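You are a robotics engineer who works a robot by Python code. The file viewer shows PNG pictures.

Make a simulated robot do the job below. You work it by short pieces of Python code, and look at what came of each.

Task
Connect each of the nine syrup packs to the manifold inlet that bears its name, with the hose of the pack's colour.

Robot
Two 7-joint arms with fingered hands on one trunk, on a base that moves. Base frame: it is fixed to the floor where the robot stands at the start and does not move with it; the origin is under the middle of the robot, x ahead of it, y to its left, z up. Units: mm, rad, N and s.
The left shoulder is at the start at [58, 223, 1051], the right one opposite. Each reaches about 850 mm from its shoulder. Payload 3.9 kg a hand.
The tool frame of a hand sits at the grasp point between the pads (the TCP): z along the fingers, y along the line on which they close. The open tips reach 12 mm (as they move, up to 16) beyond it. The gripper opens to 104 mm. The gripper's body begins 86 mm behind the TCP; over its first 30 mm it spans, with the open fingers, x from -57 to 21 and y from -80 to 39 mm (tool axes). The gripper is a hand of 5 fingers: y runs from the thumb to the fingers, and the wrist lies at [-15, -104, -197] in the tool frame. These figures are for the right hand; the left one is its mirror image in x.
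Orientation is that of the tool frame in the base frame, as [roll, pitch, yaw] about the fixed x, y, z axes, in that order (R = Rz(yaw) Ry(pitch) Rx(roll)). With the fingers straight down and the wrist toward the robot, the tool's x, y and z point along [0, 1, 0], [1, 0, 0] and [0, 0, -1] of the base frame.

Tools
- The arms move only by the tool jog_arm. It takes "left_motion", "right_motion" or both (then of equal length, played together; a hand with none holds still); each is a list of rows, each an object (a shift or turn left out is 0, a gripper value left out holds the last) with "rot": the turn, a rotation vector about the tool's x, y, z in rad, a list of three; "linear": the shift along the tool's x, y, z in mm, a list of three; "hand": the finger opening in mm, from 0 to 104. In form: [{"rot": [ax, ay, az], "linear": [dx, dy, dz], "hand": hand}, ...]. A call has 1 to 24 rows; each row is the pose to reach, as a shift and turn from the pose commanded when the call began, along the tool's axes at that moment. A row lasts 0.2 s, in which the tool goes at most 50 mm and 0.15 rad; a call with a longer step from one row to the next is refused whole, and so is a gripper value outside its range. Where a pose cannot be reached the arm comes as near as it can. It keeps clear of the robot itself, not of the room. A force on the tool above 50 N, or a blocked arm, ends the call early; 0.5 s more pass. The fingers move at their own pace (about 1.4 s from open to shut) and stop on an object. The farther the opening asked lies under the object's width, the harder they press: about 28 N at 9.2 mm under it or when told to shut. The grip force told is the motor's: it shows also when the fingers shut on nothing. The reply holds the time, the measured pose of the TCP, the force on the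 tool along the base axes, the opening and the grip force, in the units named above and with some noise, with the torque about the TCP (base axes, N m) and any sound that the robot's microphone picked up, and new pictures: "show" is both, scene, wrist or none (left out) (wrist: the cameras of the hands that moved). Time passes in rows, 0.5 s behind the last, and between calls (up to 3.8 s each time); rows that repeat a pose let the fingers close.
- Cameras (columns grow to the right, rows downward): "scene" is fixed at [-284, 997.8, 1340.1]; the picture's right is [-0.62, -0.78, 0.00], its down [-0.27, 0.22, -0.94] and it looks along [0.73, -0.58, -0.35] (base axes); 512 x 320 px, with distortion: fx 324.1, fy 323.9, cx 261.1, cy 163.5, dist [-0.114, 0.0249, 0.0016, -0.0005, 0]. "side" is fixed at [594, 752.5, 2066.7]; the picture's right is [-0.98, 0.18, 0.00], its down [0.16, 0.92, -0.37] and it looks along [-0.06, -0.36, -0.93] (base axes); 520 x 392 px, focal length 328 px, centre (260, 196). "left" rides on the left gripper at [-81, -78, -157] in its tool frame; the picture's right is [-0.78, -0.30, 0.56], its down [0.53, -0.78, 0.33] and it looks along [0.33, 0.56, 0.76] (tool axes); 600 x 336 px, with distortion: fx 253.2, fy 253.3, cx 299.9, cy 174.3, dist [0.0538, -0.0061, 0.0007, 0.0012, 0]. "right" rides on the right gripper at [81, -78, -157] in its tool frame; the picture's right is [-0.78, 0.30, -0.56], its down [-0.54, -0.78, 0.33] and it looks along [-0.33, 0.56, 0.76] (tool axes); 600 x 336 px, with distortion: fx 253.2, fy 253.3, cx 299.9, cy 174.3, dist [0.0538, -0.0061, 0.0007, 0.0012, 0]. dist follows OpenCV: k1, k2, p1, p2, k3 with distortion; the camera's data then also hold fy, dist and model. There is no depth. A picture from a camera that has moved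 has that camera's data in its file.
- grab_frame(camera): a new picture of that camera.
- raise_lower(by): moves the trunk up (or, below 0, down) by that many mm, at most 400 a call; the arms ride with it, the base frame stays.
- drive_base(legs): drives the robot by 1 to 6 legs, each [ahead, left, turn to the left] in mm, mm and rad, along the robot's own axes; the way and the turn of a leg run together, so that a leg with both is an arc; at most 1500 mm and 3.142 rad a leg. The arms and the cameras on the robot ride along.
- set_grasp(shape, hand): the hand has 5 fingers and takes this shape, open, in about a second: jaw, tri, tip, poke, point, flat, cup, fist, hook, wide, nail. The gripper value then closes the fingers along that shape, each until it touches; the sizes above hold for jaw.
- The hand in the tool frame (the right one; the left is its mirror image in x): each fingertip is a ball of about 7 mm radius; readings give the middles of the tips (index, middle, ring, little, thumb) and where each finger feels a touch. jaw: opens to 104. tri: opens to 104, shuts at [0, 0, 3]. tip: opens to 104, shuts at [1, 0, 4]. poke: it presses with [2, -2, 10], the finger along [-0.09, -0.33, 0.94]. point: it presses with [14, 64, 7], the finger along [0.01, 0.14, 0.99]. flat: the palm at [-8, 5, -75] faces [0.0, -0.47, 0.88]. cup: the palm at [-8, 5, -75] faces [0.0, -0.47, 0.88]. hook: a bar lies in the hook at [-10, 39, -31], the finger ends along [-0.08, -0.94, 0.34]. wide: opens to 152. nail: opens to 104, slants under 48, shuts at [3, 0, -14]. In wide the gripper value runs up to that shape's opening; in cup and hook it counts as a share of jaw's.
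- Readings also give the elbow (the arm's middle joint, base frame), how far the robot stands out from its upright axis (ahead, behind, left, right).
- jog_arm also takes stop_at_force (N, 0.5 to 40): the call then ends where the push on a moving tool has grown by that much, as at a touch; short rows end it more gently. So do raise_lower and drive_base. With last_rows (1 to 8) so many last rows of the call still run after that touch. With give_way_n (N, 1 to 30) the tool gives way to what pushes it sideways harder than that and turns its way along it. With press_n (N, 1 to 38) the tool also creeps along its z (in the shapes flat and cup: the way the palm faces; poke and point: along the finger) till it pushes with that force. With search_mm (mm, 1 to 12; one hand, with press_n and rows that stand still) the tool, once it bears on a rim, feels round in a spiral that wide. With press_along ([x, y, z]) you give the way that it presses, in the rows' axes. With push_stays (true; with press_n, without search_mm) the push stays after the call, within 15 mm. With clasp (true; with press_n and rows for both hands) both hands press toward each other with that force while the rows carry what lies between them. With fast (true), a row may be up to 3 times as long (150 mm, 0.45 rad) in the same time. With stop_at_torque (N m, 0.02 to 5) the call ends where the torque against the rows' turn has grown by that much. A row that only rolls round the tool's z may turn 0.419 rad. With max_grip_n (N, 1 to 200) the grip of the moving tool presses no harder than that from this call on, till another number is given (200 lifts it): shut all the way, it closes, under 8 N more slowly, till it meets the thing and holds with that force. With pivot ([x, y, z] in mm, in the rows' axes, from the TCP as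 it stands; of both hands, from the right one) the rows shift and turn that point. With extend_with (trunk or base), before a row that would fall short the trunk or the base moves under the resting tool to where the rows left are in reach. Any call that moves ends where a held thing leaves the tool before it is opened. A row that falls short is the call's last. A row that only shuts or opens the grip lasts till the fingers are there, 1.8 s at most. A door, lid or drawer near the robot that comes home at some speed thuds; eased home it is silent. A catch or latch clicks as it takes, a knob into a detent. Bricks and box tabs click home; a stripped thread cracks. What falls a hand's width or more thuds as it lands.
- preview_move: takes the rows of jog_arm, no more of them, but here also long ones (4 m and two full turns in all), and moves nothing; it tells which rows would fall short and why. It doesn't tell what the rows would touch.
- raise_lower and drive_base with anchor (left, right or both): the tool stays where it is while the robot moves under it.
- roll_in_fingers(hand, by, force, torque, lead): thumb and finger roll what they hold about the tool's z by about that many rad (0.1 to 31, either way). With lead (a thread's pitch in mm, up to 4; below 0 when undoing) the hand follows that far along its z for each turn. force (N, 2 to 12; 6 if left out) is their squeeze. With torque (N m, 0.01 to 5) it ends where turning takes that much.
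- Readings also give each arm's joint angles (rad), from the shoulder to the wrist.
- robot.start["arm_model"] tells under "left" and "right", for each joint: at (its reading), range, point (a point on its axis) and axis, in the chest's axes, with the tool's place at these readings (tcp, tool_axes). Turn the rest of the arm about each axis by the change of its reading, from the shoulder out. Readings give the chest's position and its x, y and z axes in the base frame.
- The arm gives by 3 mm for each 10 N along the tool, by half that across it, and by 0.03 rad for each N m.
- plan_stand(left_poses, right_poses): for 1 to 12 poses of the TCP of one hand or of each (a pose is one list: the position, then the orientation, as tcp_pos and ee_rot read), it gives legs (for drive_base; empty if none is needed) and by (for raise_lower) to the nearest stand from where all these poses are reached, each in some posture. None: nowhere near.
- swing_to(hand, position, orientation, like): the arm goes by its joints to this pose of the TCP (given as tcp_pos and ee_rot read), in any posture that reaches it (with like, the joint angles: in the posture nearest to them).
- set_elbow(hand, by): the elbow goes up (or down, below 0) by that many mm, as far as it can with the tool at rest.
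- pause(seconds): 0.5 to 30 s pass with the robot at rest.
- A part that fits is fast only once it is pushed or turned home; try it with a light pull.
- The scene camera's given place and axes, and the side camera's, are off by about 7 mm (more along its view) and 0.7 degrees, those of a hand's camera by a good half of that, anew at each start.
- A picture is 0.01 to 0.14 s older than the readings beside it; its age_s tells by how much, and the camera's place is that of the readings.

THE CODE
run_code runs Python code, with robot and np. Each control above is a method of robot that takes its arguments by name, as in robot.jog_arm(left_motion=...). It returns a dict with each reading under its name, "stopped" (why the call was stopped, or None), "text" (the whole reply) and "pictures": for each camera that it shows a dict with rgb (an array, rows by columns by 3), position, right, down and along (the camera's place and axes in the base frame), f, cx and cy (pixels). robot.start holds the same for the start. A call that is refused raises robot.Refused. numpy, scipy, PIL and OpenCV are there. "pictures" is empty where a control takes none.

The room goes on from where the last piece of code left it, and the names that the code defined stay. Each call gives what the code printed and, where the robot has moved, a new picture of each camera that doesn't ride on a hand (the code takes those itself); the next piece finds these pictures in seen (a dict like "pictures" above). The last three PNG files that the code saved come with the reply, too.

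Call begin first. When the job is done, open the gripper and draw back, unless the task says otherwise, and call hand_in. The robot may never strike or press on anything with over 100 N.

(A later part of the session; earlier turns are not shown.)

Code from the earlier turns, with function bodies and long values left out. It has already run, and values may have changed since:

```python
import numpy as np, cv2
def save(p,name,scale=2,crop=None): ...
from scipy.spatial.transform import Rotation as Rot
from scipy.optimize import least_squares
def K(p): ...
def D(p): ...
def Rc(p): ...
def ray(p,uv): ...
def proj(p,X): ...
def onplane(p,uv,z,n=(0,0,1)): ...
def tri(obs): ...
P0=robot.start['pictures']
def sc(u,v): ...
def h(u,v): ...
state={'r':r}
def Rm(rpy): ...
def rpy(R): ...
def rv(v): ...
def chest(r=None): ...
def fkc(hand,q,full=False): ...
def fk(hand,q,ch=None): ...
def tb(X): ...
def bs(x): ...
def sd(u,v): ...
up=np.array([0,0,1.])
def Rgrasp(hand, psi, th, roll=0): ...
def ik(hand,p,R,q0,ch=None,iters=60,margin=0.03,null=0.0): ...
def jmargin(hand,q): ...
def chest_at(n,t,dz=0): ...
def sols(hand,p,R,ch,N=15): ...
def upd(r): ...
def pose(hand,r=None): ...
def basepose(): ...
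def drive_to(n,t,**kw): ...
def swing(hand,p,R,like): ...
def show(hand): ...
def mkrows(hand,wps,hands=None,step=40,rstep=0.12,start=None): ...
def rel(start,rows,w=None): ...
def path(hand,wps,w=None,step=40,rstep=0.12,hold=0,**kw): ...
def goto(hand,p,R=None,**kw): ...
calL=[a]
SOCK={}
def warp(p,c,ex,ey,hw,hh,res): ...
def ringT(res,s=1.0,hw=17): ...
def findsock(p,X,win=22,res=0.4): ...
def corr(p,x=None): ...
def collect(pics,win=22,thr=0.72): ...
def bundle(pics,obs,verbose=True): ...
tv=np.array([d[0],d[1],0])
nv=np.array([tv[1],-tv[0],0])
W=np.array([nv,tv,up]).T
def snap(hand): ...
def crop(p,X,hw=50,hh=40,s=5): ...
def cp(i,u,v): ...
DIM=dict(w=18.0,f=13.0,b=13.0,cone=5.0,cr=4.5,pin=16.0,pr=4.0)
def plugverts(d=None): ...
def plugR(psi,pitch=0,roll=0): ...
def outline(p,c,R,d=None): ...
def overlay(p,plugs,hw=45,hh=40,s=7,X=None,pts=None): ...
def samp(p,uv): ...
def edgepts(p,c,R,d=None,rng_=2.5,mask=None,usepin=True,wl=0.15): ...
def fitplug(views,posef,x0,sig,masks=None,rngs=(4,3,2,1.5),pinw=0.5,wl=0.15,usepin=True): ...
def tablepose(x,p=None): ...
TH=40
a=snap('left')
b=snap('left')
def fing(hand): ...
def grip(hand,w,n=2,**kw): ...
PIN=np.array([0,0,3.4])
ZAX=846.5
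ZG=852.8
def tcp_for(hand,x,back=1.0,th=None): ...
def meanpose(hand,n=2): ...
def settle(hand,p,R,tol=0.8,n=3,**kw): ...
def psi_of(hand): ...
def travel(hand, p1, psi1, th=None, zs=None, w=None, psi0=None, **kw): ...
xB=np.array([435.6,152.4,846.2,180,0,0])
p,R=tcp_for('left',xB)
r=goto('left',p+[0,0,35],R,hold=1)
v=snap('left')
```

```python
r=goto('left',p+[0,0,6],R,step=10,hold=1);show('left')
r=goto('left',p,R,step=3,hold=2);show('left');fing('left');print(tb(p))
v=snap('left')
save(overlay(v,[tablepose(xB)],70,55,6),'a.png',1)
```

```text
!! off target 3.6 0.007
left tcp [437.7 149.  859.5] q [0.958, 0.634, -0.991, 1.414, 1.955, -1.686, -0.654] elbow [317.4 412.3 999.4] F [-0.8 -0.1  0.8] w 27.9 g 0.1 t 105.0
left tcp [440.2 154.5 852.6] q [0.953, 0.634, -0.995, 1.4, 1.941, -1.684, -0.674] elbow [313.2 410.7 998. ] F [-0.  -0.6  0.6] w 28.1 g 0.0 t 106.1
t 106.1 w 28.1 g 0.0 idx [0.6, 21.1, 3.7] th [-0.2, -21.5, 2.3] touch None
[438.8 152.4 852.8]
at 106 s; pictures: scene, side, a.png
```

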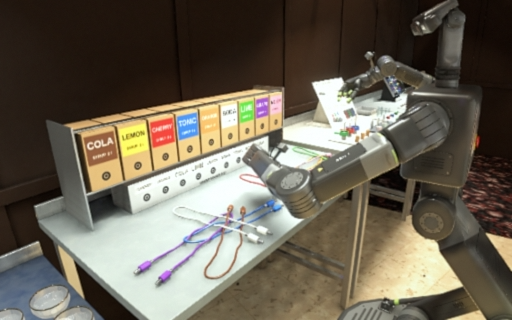

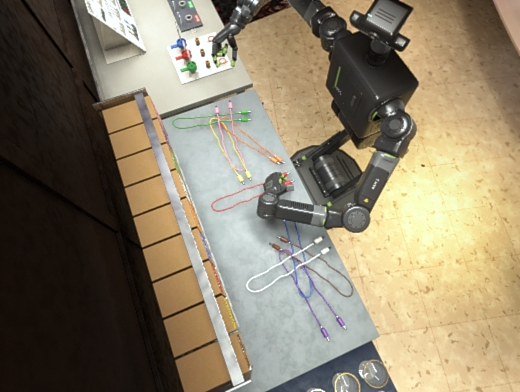

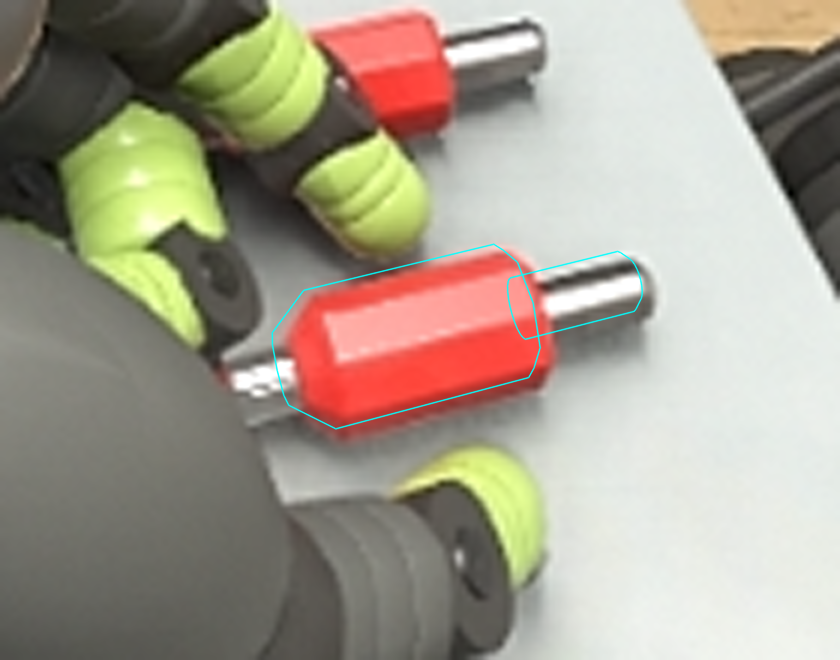

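```python
def tcp_from_cam(p):
    raw=p['raw'];s=-1 if p['hand']=='left' else 1
    return raw['position'],Rc(raw)
for i in range(6):
    r=upd(robot.pause(seconds=0.5));v=snap('left');pp,RR=pose('left')
    x,E,st,sdv=fitplug([v],tablepose,xB,[5,5,0.01,10,.1,.1],rngs=(4,3,2))
    print(tb(pp),'fk',tb(fk('left',r['left_joint angles'])[0]),'cam',tb(v['raw']['position']),'camtool',(v['raw']['position']-pp)@RR,'chest',r['chest position'],'plug',x[[0,1,3]])
```

```text
[440.4 154.7 852.6] fk [440.3 153.3 853.6] cam [ 476.8  233.7 1025.1] camtool [ -82.4  -78.9 -156. ] chest [60.4, 16.6, 1158.8] plug [434.4 153.7 179.5]
[440.3 154.7 852.6] fk [440.5 153.5 853.5] cam [ 476.8  233.8 1025.1] camtool [ -82.   -79.  -156.2] chest [60.4, 16.6, 1158.8] plug [434.4 153.7 179.5]
[440.4 154.7 852.6] fk [440.5 153.5 853.5] cam [ 476.8  233.8 1025.1] camtool [ -82.1  -79.  -156.1] chest [60.4, 16.6, 1158.8] plug [434.4 153.7 179.6]
[440.4 154.7 852.6] fk [440.5 153.5 853.5] cam [ 476.8  233.7 1025.1] camtool [ -82.2  -78.7 -156.1] chest [60.4, 16.6, 1158.8] plug [434.4 153.7 179.5]
[440.3 154.7 852.6] fk [440.5 153.5 853.5] cam [ 476.8  233.7 1025.1] camtool [ -82.1  -78.7 -156.2] chest [60.4, 16.6, 1158.8] plug [434.4 153.7 179.6]
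[440.4 154.7 852.6] fk [440.5 153.5 853.5] cam [ 476.8  233.7 1025.1] camtool [ -82.2  -78.7 -156.1] chest [60.4, 16.6, 1158.8] plug [434.4 153.7 179.5]
at 109 s; pictures: scene, side
```

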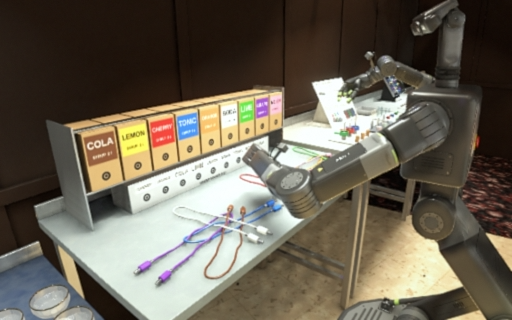

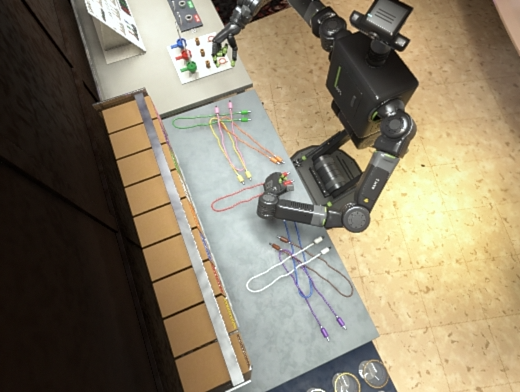

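```python
CMD={'left':pose('left'),'right':pose('right')}
LOG=[]
def resync(hand=None):
    for hd in([hand] if hand else['left','right']): CMD[hd]=pose(hd)
def blend(hand,k=0.3):
    p,R=CMD[hand];pm,Rm_=pose(hand)
    if np.linalg.norm(pm-p)>6: resync(hand);return
    CMD[hand]=(p+k*(pm-p),R@rv(k*Rot.from_matrix(R.T@Rm_).as_rotvec()))
def run_rows(hand,rows,w=None,k=0.25,**kw):
    r=upd(robot.jog_arm(**{hand+'_motion':rel(CMD[hand],rows,w)},**kw))
    if r.get('stopped') or 'press_n' in kw or 'give_way_n' in kw: resync(hand)
    else:
        CMD[hand]=rows[-1];LOG.append(tb(pose(hand)[0]-rows[-1][0]));blend(hand,k)
    return r
def path(hand,wps,w=None,step=40,rstep=0.12,hold=0,k=0.25,**kw):
    rows=mkrows(hand,wps,step=step,rstep=rstep,start=CMD[hand]); rows+= [rows[-1]]*hold
    nch=int(np.ceil(len(rows)/22)); sz=int(np.ceil(len(rows)/nch))
    for i in range(0,len(rows),sz):
        r=run_rows(hand,rows[i:i+sz],w,k=k if i+sz>=len(rows) else 0,**kw)
        if r.get('stopped'): break
    p,R=pose(hand);e=np.linalg.norm(p-wps[-1][0]);ea=np.linalg.norm(Rot.from_matrix(R.T@wps[-1][1]).as_rotvec())
    if e>3.5 or ea>0.03: print('  !! off target',round(e,1),round(ea,3))
    return r
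def goto(hand,p,R=None,**kw):
    return path(hand,[(np.array(p,float),CMD[hand][1] if R is None else R)],**kw)
def nudge(hand,d,**kw):
    kw.setdefault('k',0);return goto(hand,CMD[hand][0]+bs(d),**kw)
def swing(hand,p,R,like):
    r=upd(robot.swing_to(hand=hand,position=[float(v) for v in p],orientation=[float(v) for v in rpy(R)],like=[float(v) for v in like]))
    CMD[hand]=(p,R);blend(hand,0);return r
CT={}
for hd,pic in(('left',P0['left']),('right',P0['right'])):
    Rt=Rm(robot.start[hd+'_ee_rot']);CT[hd]=(np.array([-81. if hd=='left' else 81.,-78,-157]),Rt.T@Rc(pic))
print(CT)
def toolpose(p):
    raw=p['raw'];c,C=CT[p['hand']];R=Rc(raw)@C.T;U,_,Vt=np.linalg.svd(R);R=U@Vt;return raw['position']-R@c,R
print(tb(toolpose(v)[0]))
r=nudge('left',[-2,-0.5,0],hold=1);show('left')
r=grip('left',0,2);fing('left');show('left')
v5=snap('left')
r=nudge('left',[0,0,30],step=8,hold=2);fing('left');show('left')
v6=snap('left')
save(np.hstack([v5['rgb'][150:300,230:380],v6['rgb'][150:300,230:380]]),'a.png',5)
```

```text
{'left': (array([ -81.,  -78., -157.]), array([[-0.8,  0.5,  0.3],
       [-0.3, -0.8,  0.6],
       [ 0.6,  0.3,  0.8]])), 'right': (array([  81.,  -78., -157.]), array([[-0.8, -0.5, -0.3],
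       [ 0.3, -0.8,  0.6],
       [-0.6,  0.3,  0.8]]))}
[438.9 155.7 852.6]
left tcp [437.7 153.7 854.2] q [0.949, 0.637, -0.993, 1.412, 1.941, -1.681, -0.667] elbow [315.7 414.7 996. ] F [-0.  -0.1 -0.4] w 28.1 g 0.0 t 109.7
t 111.4 w 13.1 g 12.8 idx [-1.6, 12.4, 3.6] th [0.3, -14.2, 2.6] touch [[-0.9, 6.6, 3.9], None, None, None, [-0.4, -9.0, 2.9]]
left tcp [437.7 153.6 853. ] q [0.948, 0.637, -0.993, 1.412, 1.941, -1.681, -0.668] elbow [315.7 414.7 996. ] F [-0.6  0.1  0.2] w 13.1 g 12.8 t 111.4
t 112.8 w 13.0 g 12.1 idx [-1.6, 12.4, 3.6] th [0.3, -14.2, 2.6] touch [[-1.5, 8.3, 4.2], None, None, None, [-0.5, -8.6, 3.4]]
left tcp [437.2 153.4 882.3] q [0.983, 0.654, -0.967, 1.463, 1.974, -1.707, -0.602] elbow [ 317.7  418.6 1006.3] F [ 0.6  0.5 -0.3] w 13.0 g 12.1 t 112.8
at 113 s; pictures: scene, side, a.png
```

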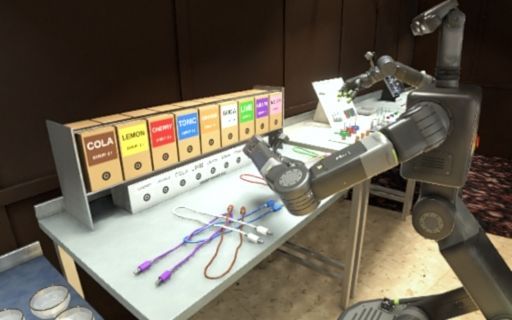

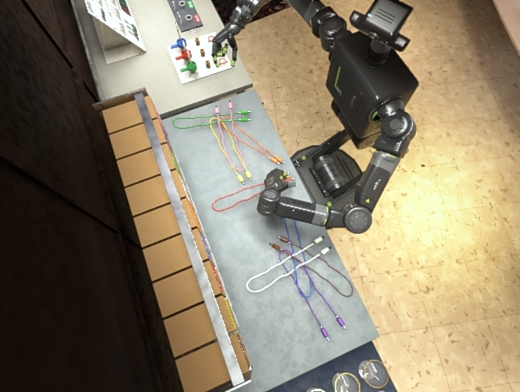

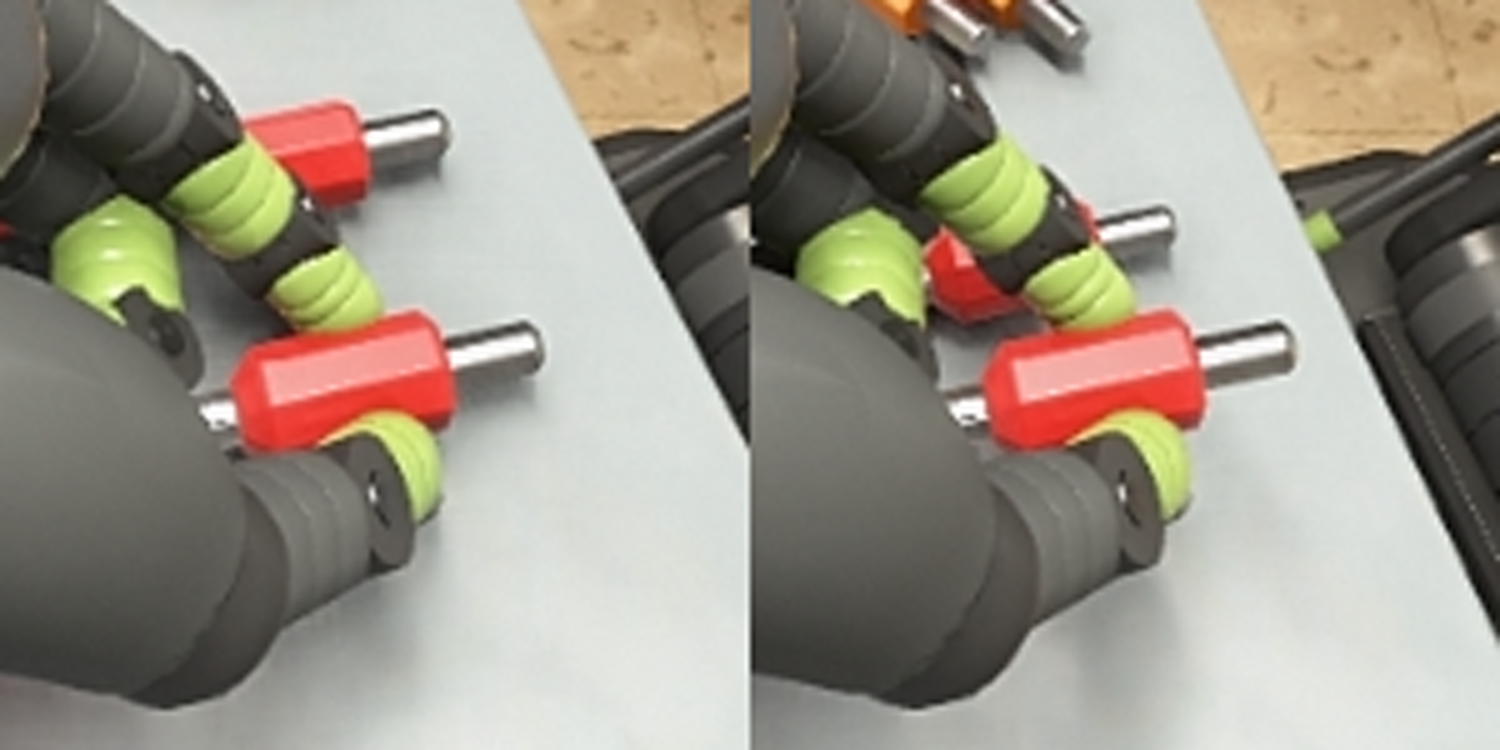

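```python
r=nudge('left',[20,0,60],step=20)
r=travel('left',bs([600,260,980]),-90,step=30);show('left');fing('left')
r=travel('left',bs([745,520,940]),0,step=30);show('left');fing('left')
v7=snap('left');save(v7,'a.png')
save(np.hstack([v6['rgb'][150:300,230:380],v7['rgb'][150:300,230:380]]),'b.png',5)
```

```text
left tcp [599.7 259.  980. ] q [0.977, 1.126, -0.841, 1.749, 1.569, -0.86, 0.651] elbow [ 220.8  519.5 1073. ] F [ 0.2 -0.1 -0.8] w 12.9 g 12.5 t 119.1
t 119.1 w 12.9 g 12.5 idx [-1.6, 12.4, 3.6] th [-2.2, -14.2, 2.9] touch [[-1.7, 7.6, 3.6], None, None, None, [-1.7, -8.9, 3.6]]
left tcp [745.4 520.7 939.6] q [1.11, 0.799, -0.869, 1.166, 0.312, -1.26, 2.077] elbow [ 310.9  454.8 1051.4] F [ 0.2  0.2 -0.5] w 12.9 g 12.8 t 122.7
t 122.7 w 12.9 g 12.8 idx [-1.6, 12.4, 3.6] th [-2.2, -14.2, 2.9] touch [[-1.0, 8.0, 4.0], None, None, None, [-2.3, -9.2, 3.2]]
at 123 s; pictures: scene, side, a.png, b.png
```

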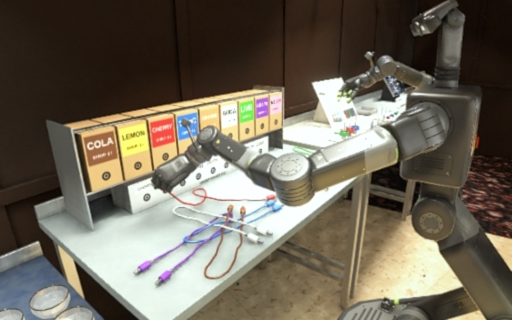

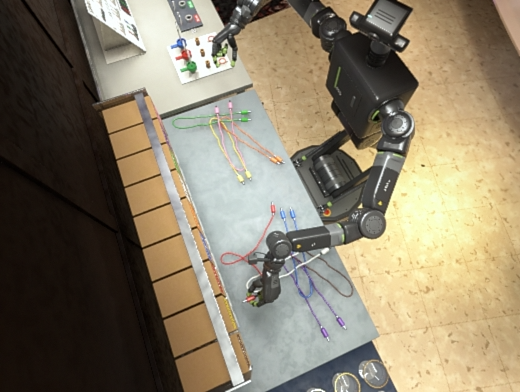

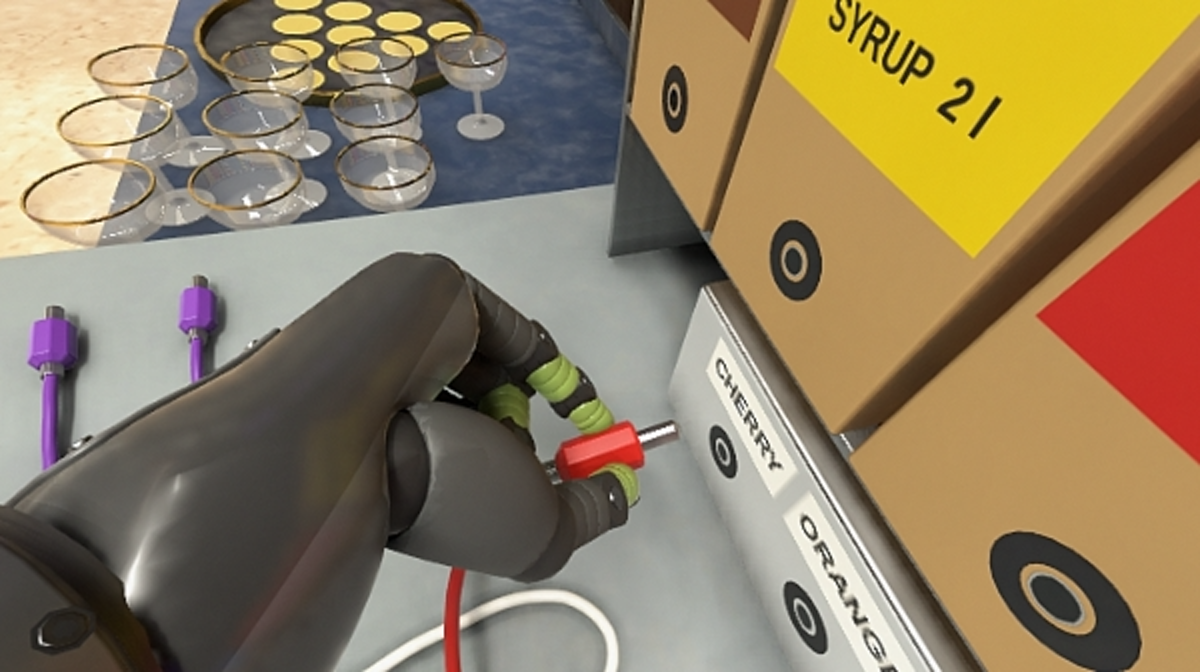

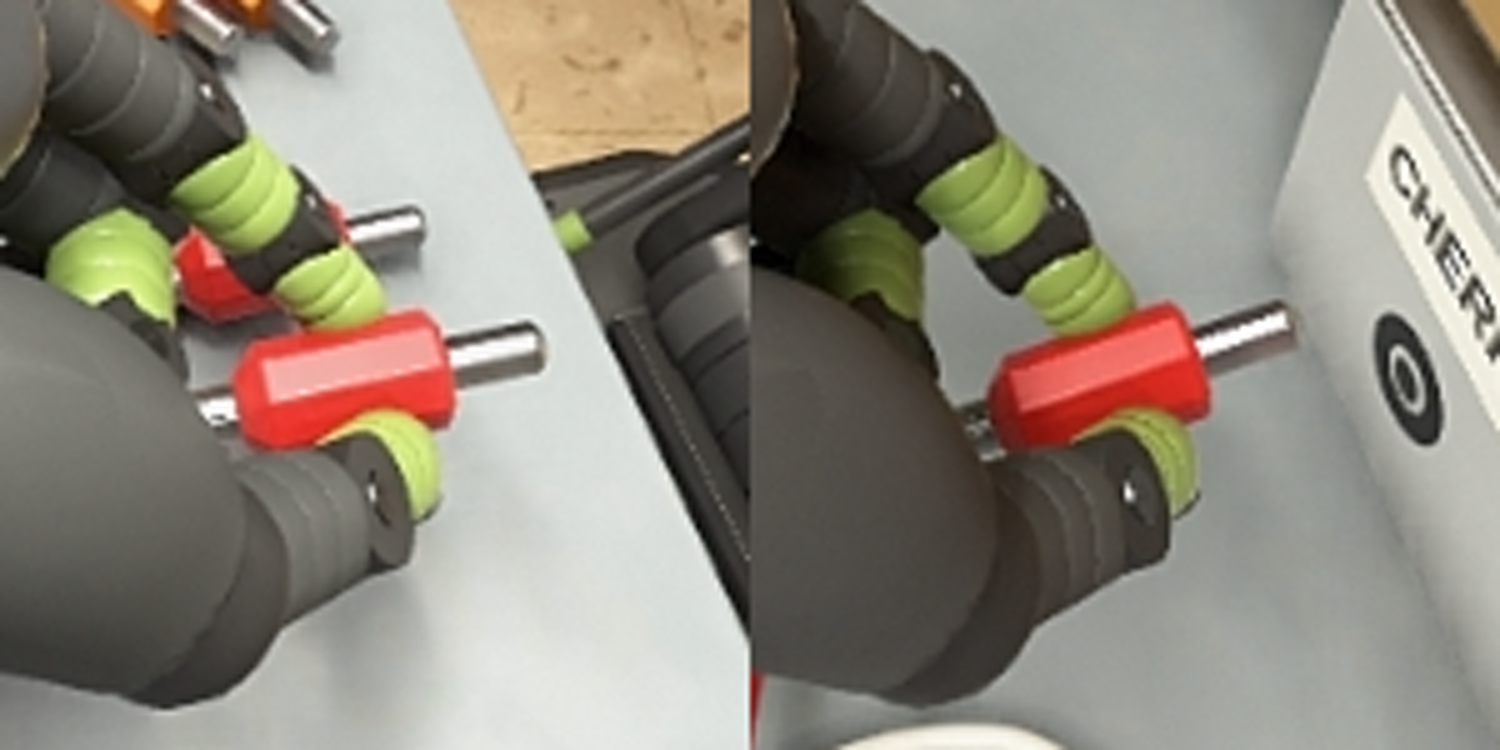

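```python
def RN(hand,th=None): return Rgrasp(hand,0,th or TH).T@W   # nominal plug axes in tool frame
def inhand(hand,x):
    N=RN(hand);return PIN+N@x[:3],N@Rot.from_euler('xyz',[x[5],-x[4],x[3]],degrees=True).as_matrix()
def handposef(hand):
    def f(x,p):
        tp,tR=p['tool'] if 'tool' in p else toolpose(p);c,R=inhand(hand,x);return tp+tR@c,tR@R
    return f
def handmask(p):
    hsv=cv2.cvtColor(p['rgb'],cv2.COLOR_RGB2HSV).astype(int)
    m=((hsv[...,0]>28)&(hsv[...,0]<52)&(hsv[...,1]>70))|((hsv[...,2]<115)&(hsv[...,1]<70))
    m=cv2.morphologyEx(m.astype(np.uint8),cv2.MORPH_OPEN,np.ones((3,3),np.uint8))
    return m
m=handmask(v7);m[:,322:]=0;m[:215]=0
m2=handmask(v6);m2[:,322:]=0;m2[:226]=0
mm=cv2.morphologyEx(np.maximum(m,m2),cv2.MORPH_CLOSE,np.ones((3,3),np.uint8));mm[:226]=0
MASK={'left':cv2.dilate(mm,np.ones((5,5),np.uint8))}
ims=[]
for v,x0,sig in((v5,[0,0,0,0,0,0],[4,1,1,5,1,2]),(v6,[0,0,0,0,0,0],[4,1,1,5,1,2]),(v7,[0,0,0,5,5,0],[4,1,1,10,20,3])):
    v['tool']=toolpose(v)
    x,E,st,sdv=fitplug([v],handposef('left'),x0,sig,masks=[MASK['left']],rngs=(4,3,3,2,1.5,1.5));print(x,st,sdv)
    ims.append(overlay(v,[handposef('left')(x,v)],42,30,7,pts=[z[2] for z in E[0]]))
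vm=dict(v7);vm['rgb']=v7['rgb']//(1+MASK['left'][...,None]).astype(np.uint8)
ims.append(overlay(vm,[handposef('left')(x,v)],42,30,7))
save(np.vstack([np.hstack(ims[:2]),np.hstack(ims[2:])]),'a.png',1)
```

```text
[-0.9 -1.  -0.5 -2.2 -0.2 -0.2] (0.05901306488600409, 84) [0.3 0.4 0.8 0.5 0.9 1.9]
[-0.7 -0.8 -0.3 -3.  -0.   0. ] (0.09143244293257702, 95) [0.3 0.4 0.8 0.5 0.9 1.9]
[ 0.2 -0.9 -1.1  1.9  7.4 -0.3] (0.12007610481727439, 92) [0.3 0.4 0.8 1.  2.3 2.8]
at 123 s; pictures: a.png
```

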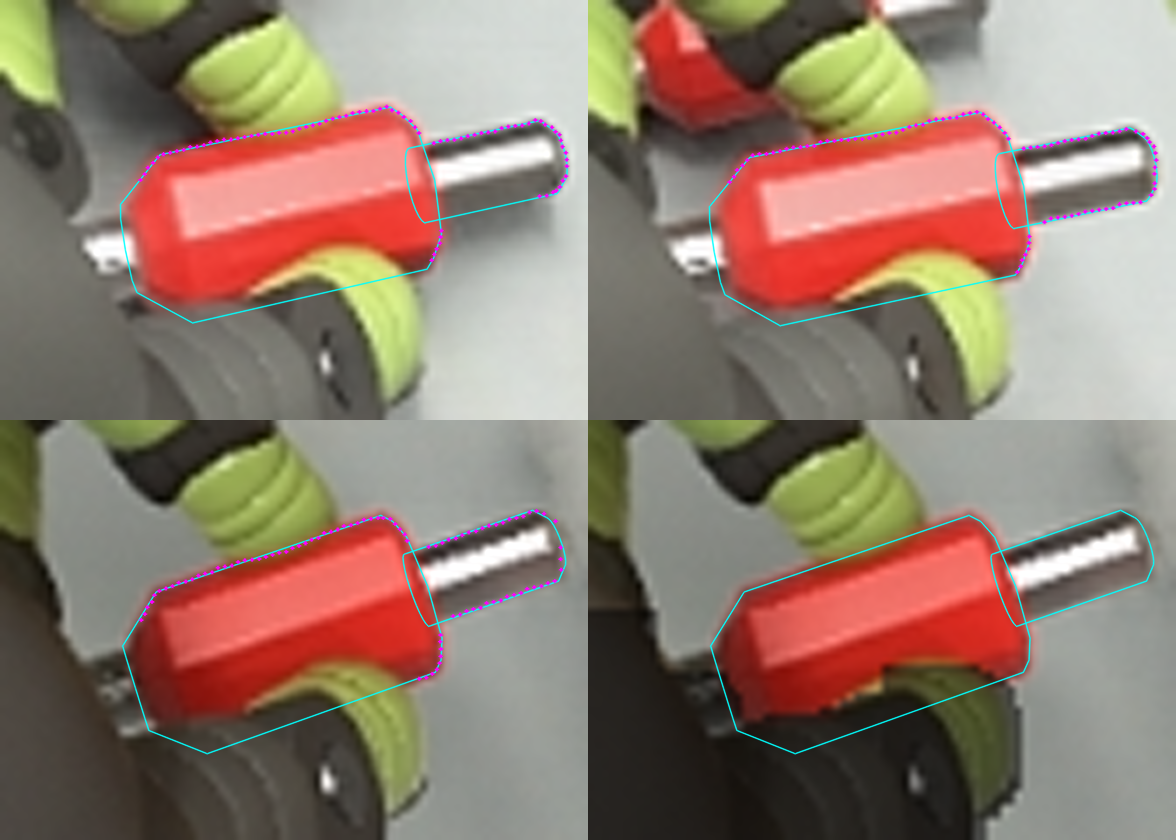

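```python
def reloc(p,verbose=False):
    obs=[]
    for k,X in SOCK.items():
        if np.linalg.norm(X-p['position'])>420:continue
        f=findsock(p,X,5)
        if f and f[0]>0.8: obs.append((k,f[2]))
    q=dict(p);tp,tR=toolpose(p);q['tool']=(tp,tR);q['nsock']=len(obs)
    if not obs:return q
    def mk(x):
        z=dict(p);Rr=rv(x[3:]/1000);z['position']=tp+Rr@(p['position']-tp)+x[:3];z['right'],z['down'],z['along']=(Rr@Rc(p)).T;z['tool']=(tp+x[:3],Rr@tR);return z
    def res(x):
        uv=np.atleast_2d(proj(mk(x),[SOCK[k] for k,_ in obs]))
        return np.r_[(uv-np.array([o[1] for o in obs])).ravel()/0.2,x/np.array([.8,.8,.8,2,2,2])]
    s=least_squares(res,np.zeros(6),loss='soft_l1');q=mk(s.x);q['nsock']=len(obs);q['dx']=np.r_[tb(s.x[:3]),s.x[3:]]
    if verbose:print('reloc',[k for k,_ in obs],q['dx'],'res',np.abs(res(s.x)[:-6]).max()*0.2)
    return q
HX={}
TIP=DIM['f']+DIM['pin']
def look(hand,sig=(2,0.7,0.7,8,15,3),x0=None,rngs=(3,3,2,1.5,1.5),**kw):
    v=reloc(snap(hand),True)
    x,E,st,sdv=fitplug([v],handposef(hand),HX[hand] if x0 is None else x0,sig,masks=[MASK[hand]],rngs=rngs,**kw)
    c,R=handposef(hand)(x,v);a=tb(R[:,0])
    print('inhand',x,'fit',np.round(st,2),'sd',sdv,'| tip',tb(c+TIP*R[:,0]),'yaw %.1f pitch %.1f'%(np.degrees(np.arctan2(a[1],a[0])),np.degrees(np.arcsin(a[2]))))
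    HX[hand]=x;v['x']=x;v['E']=E[0];v['plug']=(c,R);return v
def pic_plug(v,sock=None,hw=55,hh=36,s=7):
    c,R=v['plug'];X=c+R[:,0]*12
    im=overlay(v,[(c,R)],hw,hh,s,X=X)
    if sock:
        _,(x0,y0,_)=crop(v,X,hw,hh,s);an=np.linspace(0,2*np.pi,24)
        for rad in(4.5,15):
            uv=proj(v,SOCK[sock]+rad*(np.cos(an)[:,None]*tv+np.sin(an)[:,None]*up))
            cv2.polylines(im,[np.round(((uv-[x0,y0]+.5)*s-.5)*16).astype(np.int32)],True,(255,0,255),1,cv2.LINE_AA,4)
    return im
def aim(hand,sock,gap,x=None,thmin=36):
    x=HX[hand] if x is None else x
    c,Rp=inhand(hand,x)
    R=Rgrasp(hand,-x[3],max(thmin,TH-x[4]))
    tip=R@(c+TIP*Rp[:,0]);return SOCK[sock]-gap*nv-tip,R
HX['left']=x
p,R=aim('left','mCHERRY',12)
r=goto('left',p,R,step=15,hold=2);show('left')
v8=look('left');print(tb(SOCK['mCHERRY']))
save(pic_plug(v8,'mCHERRY'),'a.png',1);save(v8,'b.png')
```

```text
left tcp [772.9 527.  880.9] q [1.143, 0.649, -0.89, 0.824, 0.298, -1.075, 1.972] elbow [ 339.6  419.3 1043. ] F [-0.5  1.3  0.2] w 13.8 g 12.9 t 128.7
reloc ['mCHERRY'] [ 0.  -0.1 -0.  -0.   0.  -0. ] res 0.002898118993158505
inhand [ 0.6 -1.1 -1.2  2.5 16.5 -0.3] fit [ 0.1 85. ] sd [0.2 0.3 0.6 1.3 2.8 2.9] | tip [805.  527.7 881.7] yaw 0.4 pitch 12.5
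[816.9 528.6 879.6]
at 129 s; pictures: scene, side, a.png, b.png
```

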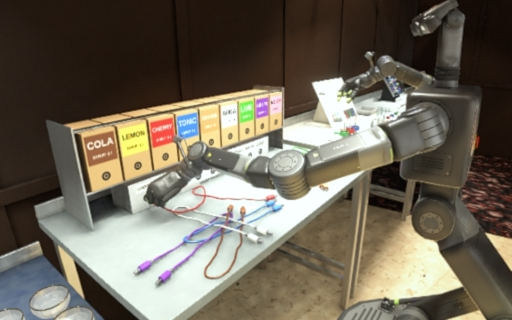

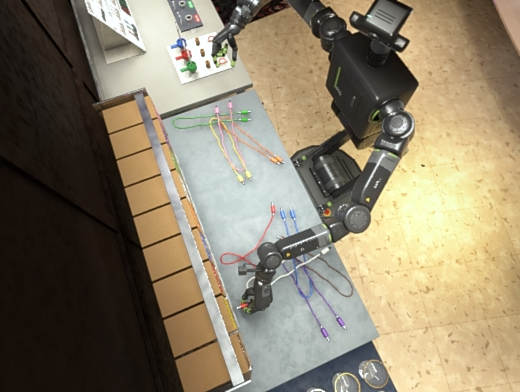

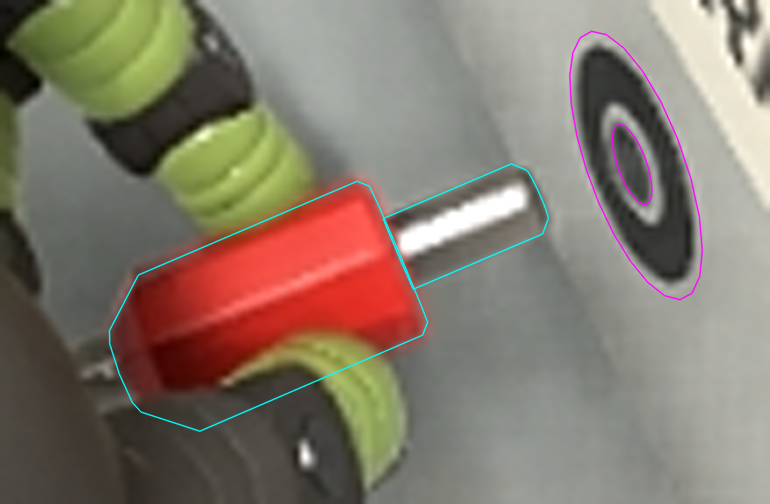

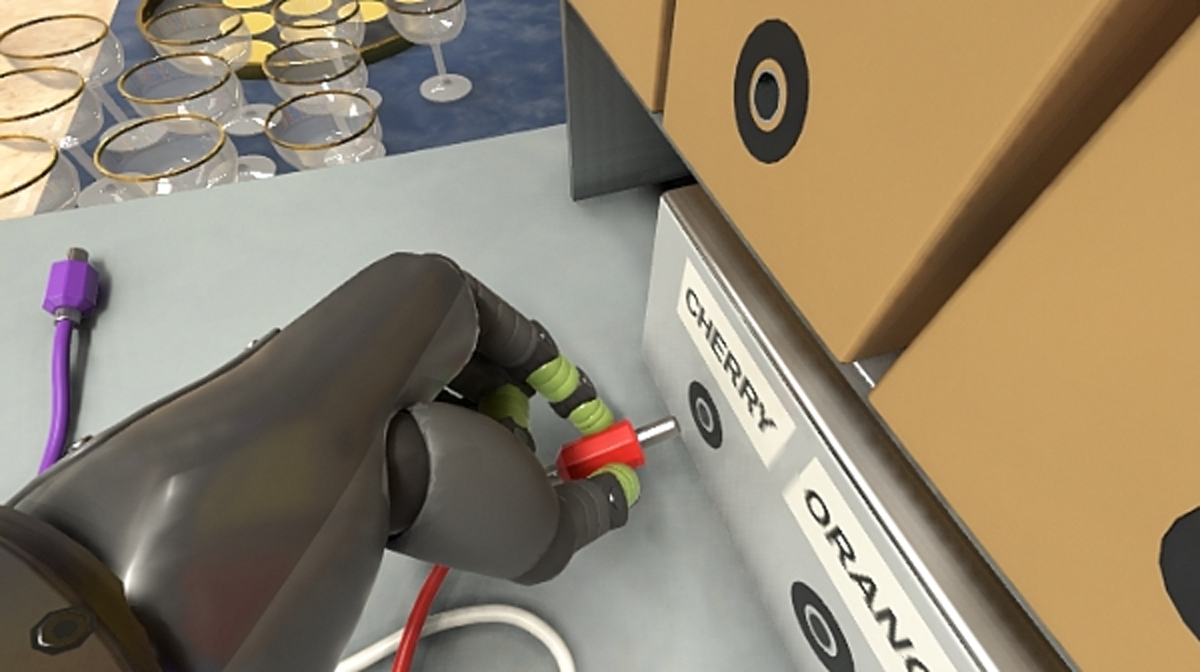

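```python
for i in range(3):
    upd(robot.pause(seconds=2));fing('left');v=look('left')
save(pic_plug(v,'mCHERRY'),'a.png',1)
tiles=[warp(corr(calL[9]),SOCK[k],-tv,-up,20,20,0.1) for k in('pCHERRY','mORANGE','mCOLA')]+[warp(v,SOCK['pLEMON'],-tv,-up,20,20,0.1)]
save(np.hstack(tiles),'b.png',1)
```

```text
t 130.7 w 13.8 g 12.9 idx [-1.6, 12.4, 3.6] th [-1.4, -14.2, 1.8] touch [[-1.5, 8.1, 3.0], None, None, None, [-1.3, -9.4, 3.1]]
reloc ['mCHERRY'] [-0.  0.  0.  0. -0.  0.] res 0.0010399004922305721
inhand [ 0.6 -1.1 -1.2  1.6 17.8 -0.3] fit [ 0.1 82. ] sd [0.2 0.3 0.6 1.  1.9 2.9] | tip [804.7 527.4 882.3] yaw -0.5 pitch 13.7
t 132.7 w 13.8 g 12.6 idx [-1.6, 12.4, 3.6] th [-1.4, -14.2, 1.8] touch [[-2.5, 8.3, 3.3], None, None, None, [-1.4, -8.8, 3.0]]
reloc ['mCHERRY'] [-0. -0. -0. -0.  0. -0.] res 0.0011920214117253636
inhand [ 0.6 -1.1 -1.2  2.2 17.2 -0.3] fit [ 0.1 85. ] sd [0.2 0.3 0.5 1.3 2.8 2.9] | tip [804.8 527.6 882. ] yaw 0.1 pitch 13.2
t 134.7 w 13.8 g 12.8 idx [-1.6, 12.4, 3.6] th [-1.4, -14.2, 1.8] touch [[-2.1, 8.1, 3.1], None, None, None, [-1.6, -8.4, 3.5]]
reloc ['mCHERRY'] [-0. -0. -0. -0.  0. -0.] res 0.0012126682910320596
inhand [ 0.6 -1.1 -1.2  1.7 18.  -0.3] fit [ 0.1 84. ] sd [0.2 0.3 0.6 1.  1.9 2.9] | tip [804.7 527.4 882.4] yaw -0.4 pitch 13.9
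at 135 s; pictures: scene, side, a.png, b.png
```

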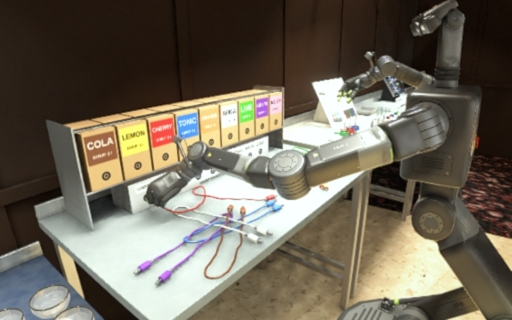

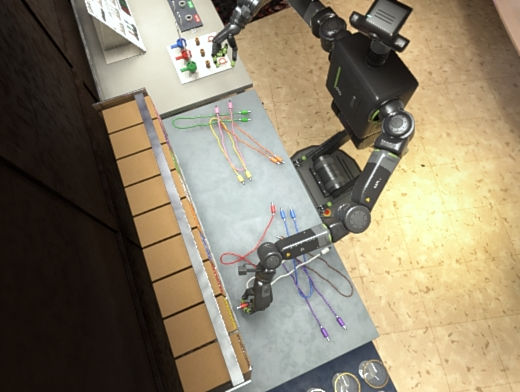

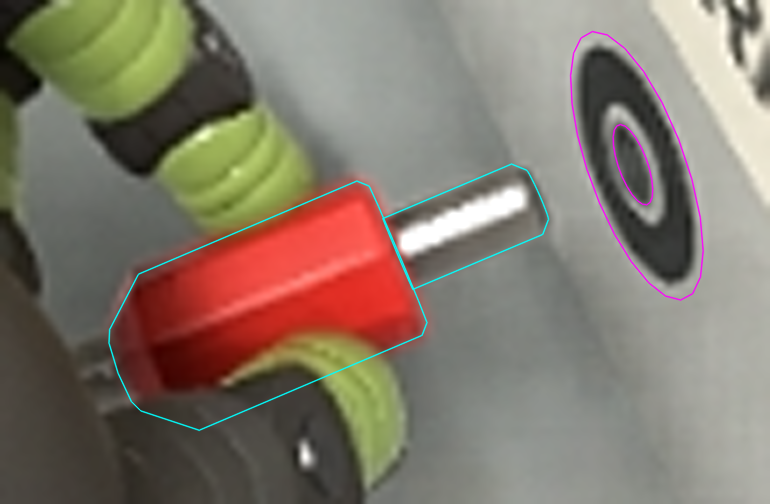

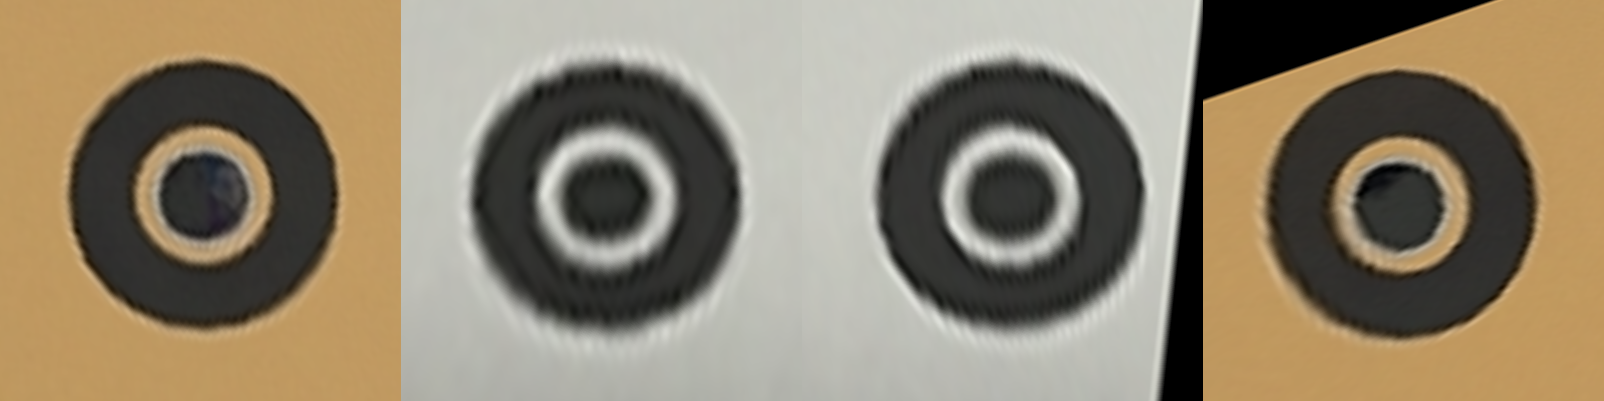

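```python
def ringT(res,s=1.0,hw=17):
    xs=np.arange(-hw,hw+1e-6,res);r_=np.hypot(*np.meshgrid(xs,xs))/s
    T=np.ones_like(r_);T[(r_<13.4)&(r_>7)]=0;T[r_<4.4]=0
    return cv2.GaussianBlur(T.astype(np.float32),(0,0),0.8/res)
def tiperr(v,sock):
    c,R=v['plug'];return tb(SOCK[sock]-(c+TIP*R[:,0]))
e=tiperr(v,'mCHERRY');print(e)
r=nudge('left',[e[0]-4,e[1],e[2]],hold=2)
v=look('left');e=tiperr(v,'mCHERRY');print(e);a=pic_plug(v,'mCHERRY')
r=nudge('left',[0,e[1],e[2]],hold=1)
r=nudge('left',[e[0]+5,0,0],step=1,stop_at_force=2.5);show('left');fing('left')
v=look('left');e=tiperr(v,'mCHERRY');print(e)
save(np.vstack([a,pic_plug(v,'mCHERRY')]),'a.png',1)
```

```text
[12.2  1.2 -2.8]
reloc ['mCHERRY'] [-0.2 -0.3 -0.2 -0.   0.  -0.1] res 0.015045219572556334
inhand [ 0.4 -1.1 -1.4  0.4 21.5 -0.7] fit [ 0.1 80. ] sd [0.2 0.3 0.6 1.4 2.8 2.8] | tip [812.2 528.6 881.6] yaw -1.7 pitch 17.3
[ 4.7 -0.  -2.1]
STOPPED: stopped in row 10 (left hand): the force on the tool changed by as much as was asked; the commanded pose now lies on the row's line, as far along as the tool got
left tcp [788.6 531.5 876.4] q [1.197, 0.571, -0.89, 0.646, 0.284, -0.993, 1.934] elbow [ 356.6  396.  1050.1] F [-2.6  0.2  1.8] w 12.7 g 16.6 t 140.1
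t 140.1 w 12.7 g 16.6 idx [-1.7, 11.3, 3.9] th [-1.5, -13.6, 1.7] touch [[-2.1, 6.8, 3.1], None, None, None, [-1.3, -9.1, 3.3]]
inhand [ 0.2 -1.4 -1.5  1.4 18.6 -1.2] fit [ 0.1 78. ] sd [0.2 0.3 0.6 1.4 3.  2.9] | tip [820.7 529.3 878.6] yaw -0.7 pitch 14.5
[-3.8 -0.8  1. ]
at 141 s; pictures: scene, side, a.png
```

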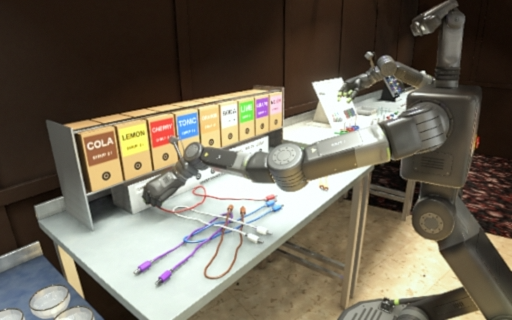

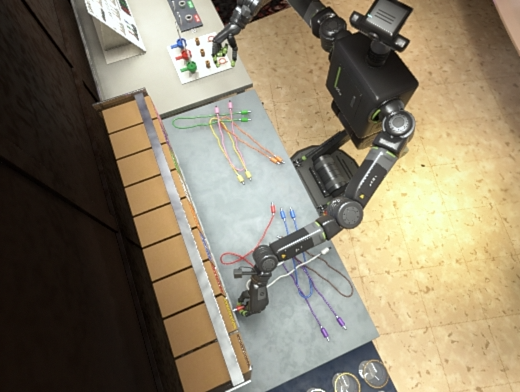

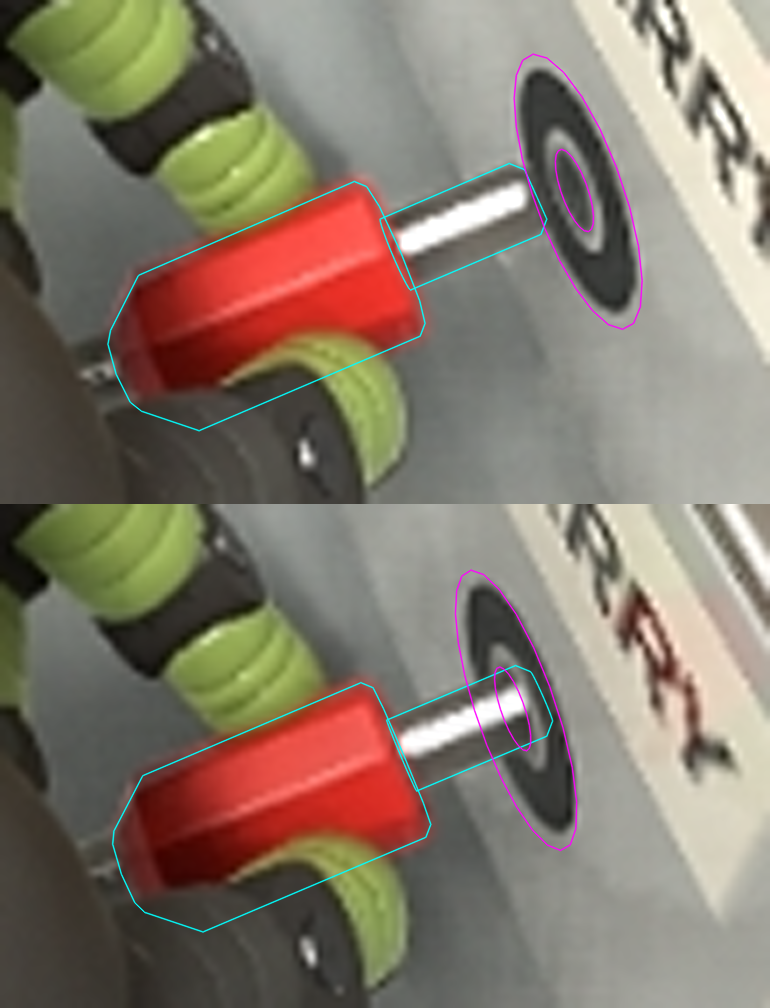

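```python
def cerr(v,sock):
    c,R=v['plug'];return tb(SOCK[sock]-c)
print(cerr(v,'mCHERRY'))
r=nudge('left',[1,-0.5,4],step=1,hold=2);show('left');print(tb(r['left_mean force']))
v=look('left',usepin=False);print(cerr(v,'mCHERRY'));a=pic_plug(v,'mCHERRY')
r=nudge('left',[1.5,-0.3,3.5],step=1,hold=2);show('left');print(tb(r['left_mean force']))
v=look('left',usepin=False);print(cerr(v,'mCHERRY'))
save(np.vstack([a,pic_plug(v,'mCHERRY')]),'a.png',1)
```

```text
[24.5 -1.1  8.3]
left tcp [791.2 530.8 879.4] q [1.203, 0.569, -0.888, 0.646, 0.286, -1.002, 1.927] elbow [ 358.7  396.4 1049.6] F [-3.7 -0.4 -0.8] w 10.9 g 27.8 t 142.1
[-3.6  0.1 -1.9]
reloc ['pLEMON'] [ 0.4 -0.4 -0.4  0.2  0.3 -0.1] res 0.010651272851930571
inhand [-0.7 -1.1 -1.5 -2.8 22.7 -1.6] fit [ 0.1 52. ] sd [0.2 0.3 0.6 1.5 2.7 2.8] | tip [819.3 527.3 883.5] yaw -4.7 pitch 18.4
[25.2 -1.   5.3]
left tcp [790.1 530.  881.1] q [1.21, 0.564, -0.887, 0.635, 0.286, -1.005, 1.92] elbow [ 360.8  395.3 1052.8] F [-3.7  1.  -3.3] w 10.8 g 28.3 t 143.4
[-4.5  0.6 -2.3]
reloc ['pLEMON'] [ 0.1  0.2  0.5 -0.1 -0.   0. ] res 0.011226282558851608
inhand [-0.9 -1.1 -1.6 -4.8 24.4 -1.4] fit [ 0.1 51. ] sd [0.2 0.3 0.6 1.5 2.5 2.7] | tip [819.3 525.8 886.4] yaw -6.4 pitch 19.8
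[24.9 -0.3  3.1]
at 143 s; pictures: scene, side, a.png
```

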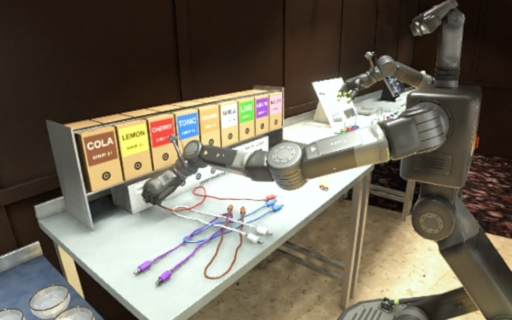

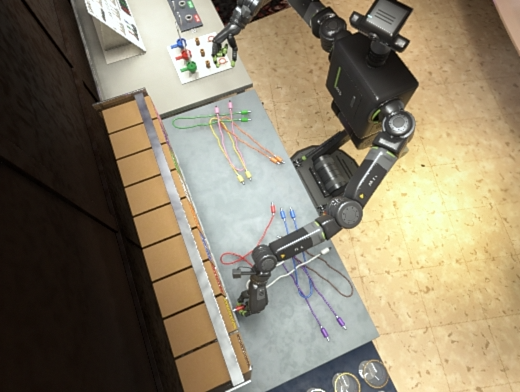

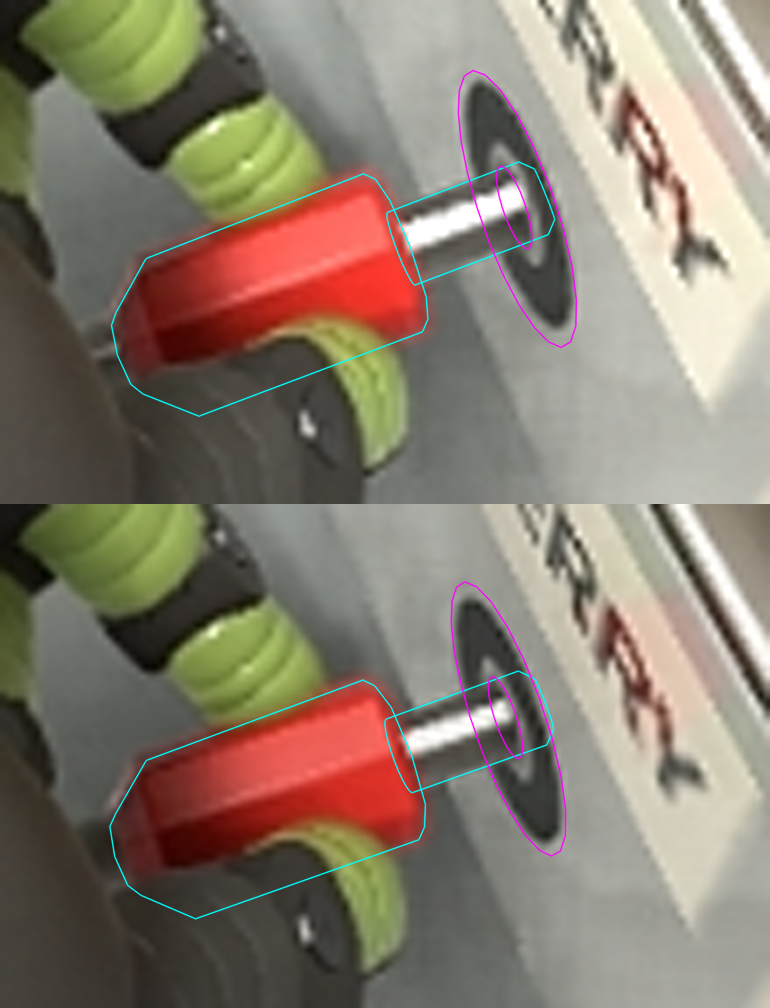

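```python
def pic_ideal(v,sock,hw=55,hh=36,s=7,depth=None):
    c,R=v['plug'];d=tb(c)[0] if depth is None else depth
    S_=tb(SOCK[sock]);ci=bs([d,S_[1],S_[2]])
    return overlay(v,[(ci,W)],hw,hh,s,X=ci+12*nv)
r=nudge('left',[0.5,0,3],step=1,hold=2);show('left');print(tb(r['left_mean force']));fing('left')
v=look('left',usepin=False,x0=[0,-1.1,-1.4,0,10,0]);print(cerr(v,'mCHERRY'))
save(np.vstack([pic_plug(v,'mCHERRY'),pic_ideal(v,'mCHERRY')]),'a.png',1)
```

```text
!! off target 4.7 0.009
left tcp [792.4 530.2 882.3] q [1.213, 0.565, -0.885, 0.641, 0.288, -1.011, 1.916] elbow [ 360.8  395.3 1052.8] F [-2.6  0.7 -3.6] w 10.8 g 28.3 t 144.8
[-2.8  0.4 -3.5]
t 144.8 w 10.8 g 28.3 idx [-0.6, 10.6, 3.8] th [-0.3, -13.2, 2.1] touch [[-0.2, 7.2, 3.6], None, None, None, [-0.3, -8.3, 3.3]]
reloc ['pLEMON', 'mCHERRY'] [-0.1  0.3 -0.5  0.4  0.6 -0. ] res 0.04856376134301854
inhand [-0.8 -1.1 -1.7  2.3  4.2  0.5] fit [ 0.2 52. ] sd [0.2 0.3 0.6 1.4 2.9 2.7] | tip [821.6 529.7 877.7] yaw 0.4 pitch -0.4
[24.5 -1.   1.7]
at 145 s; pictures: scene, side, a.png
```

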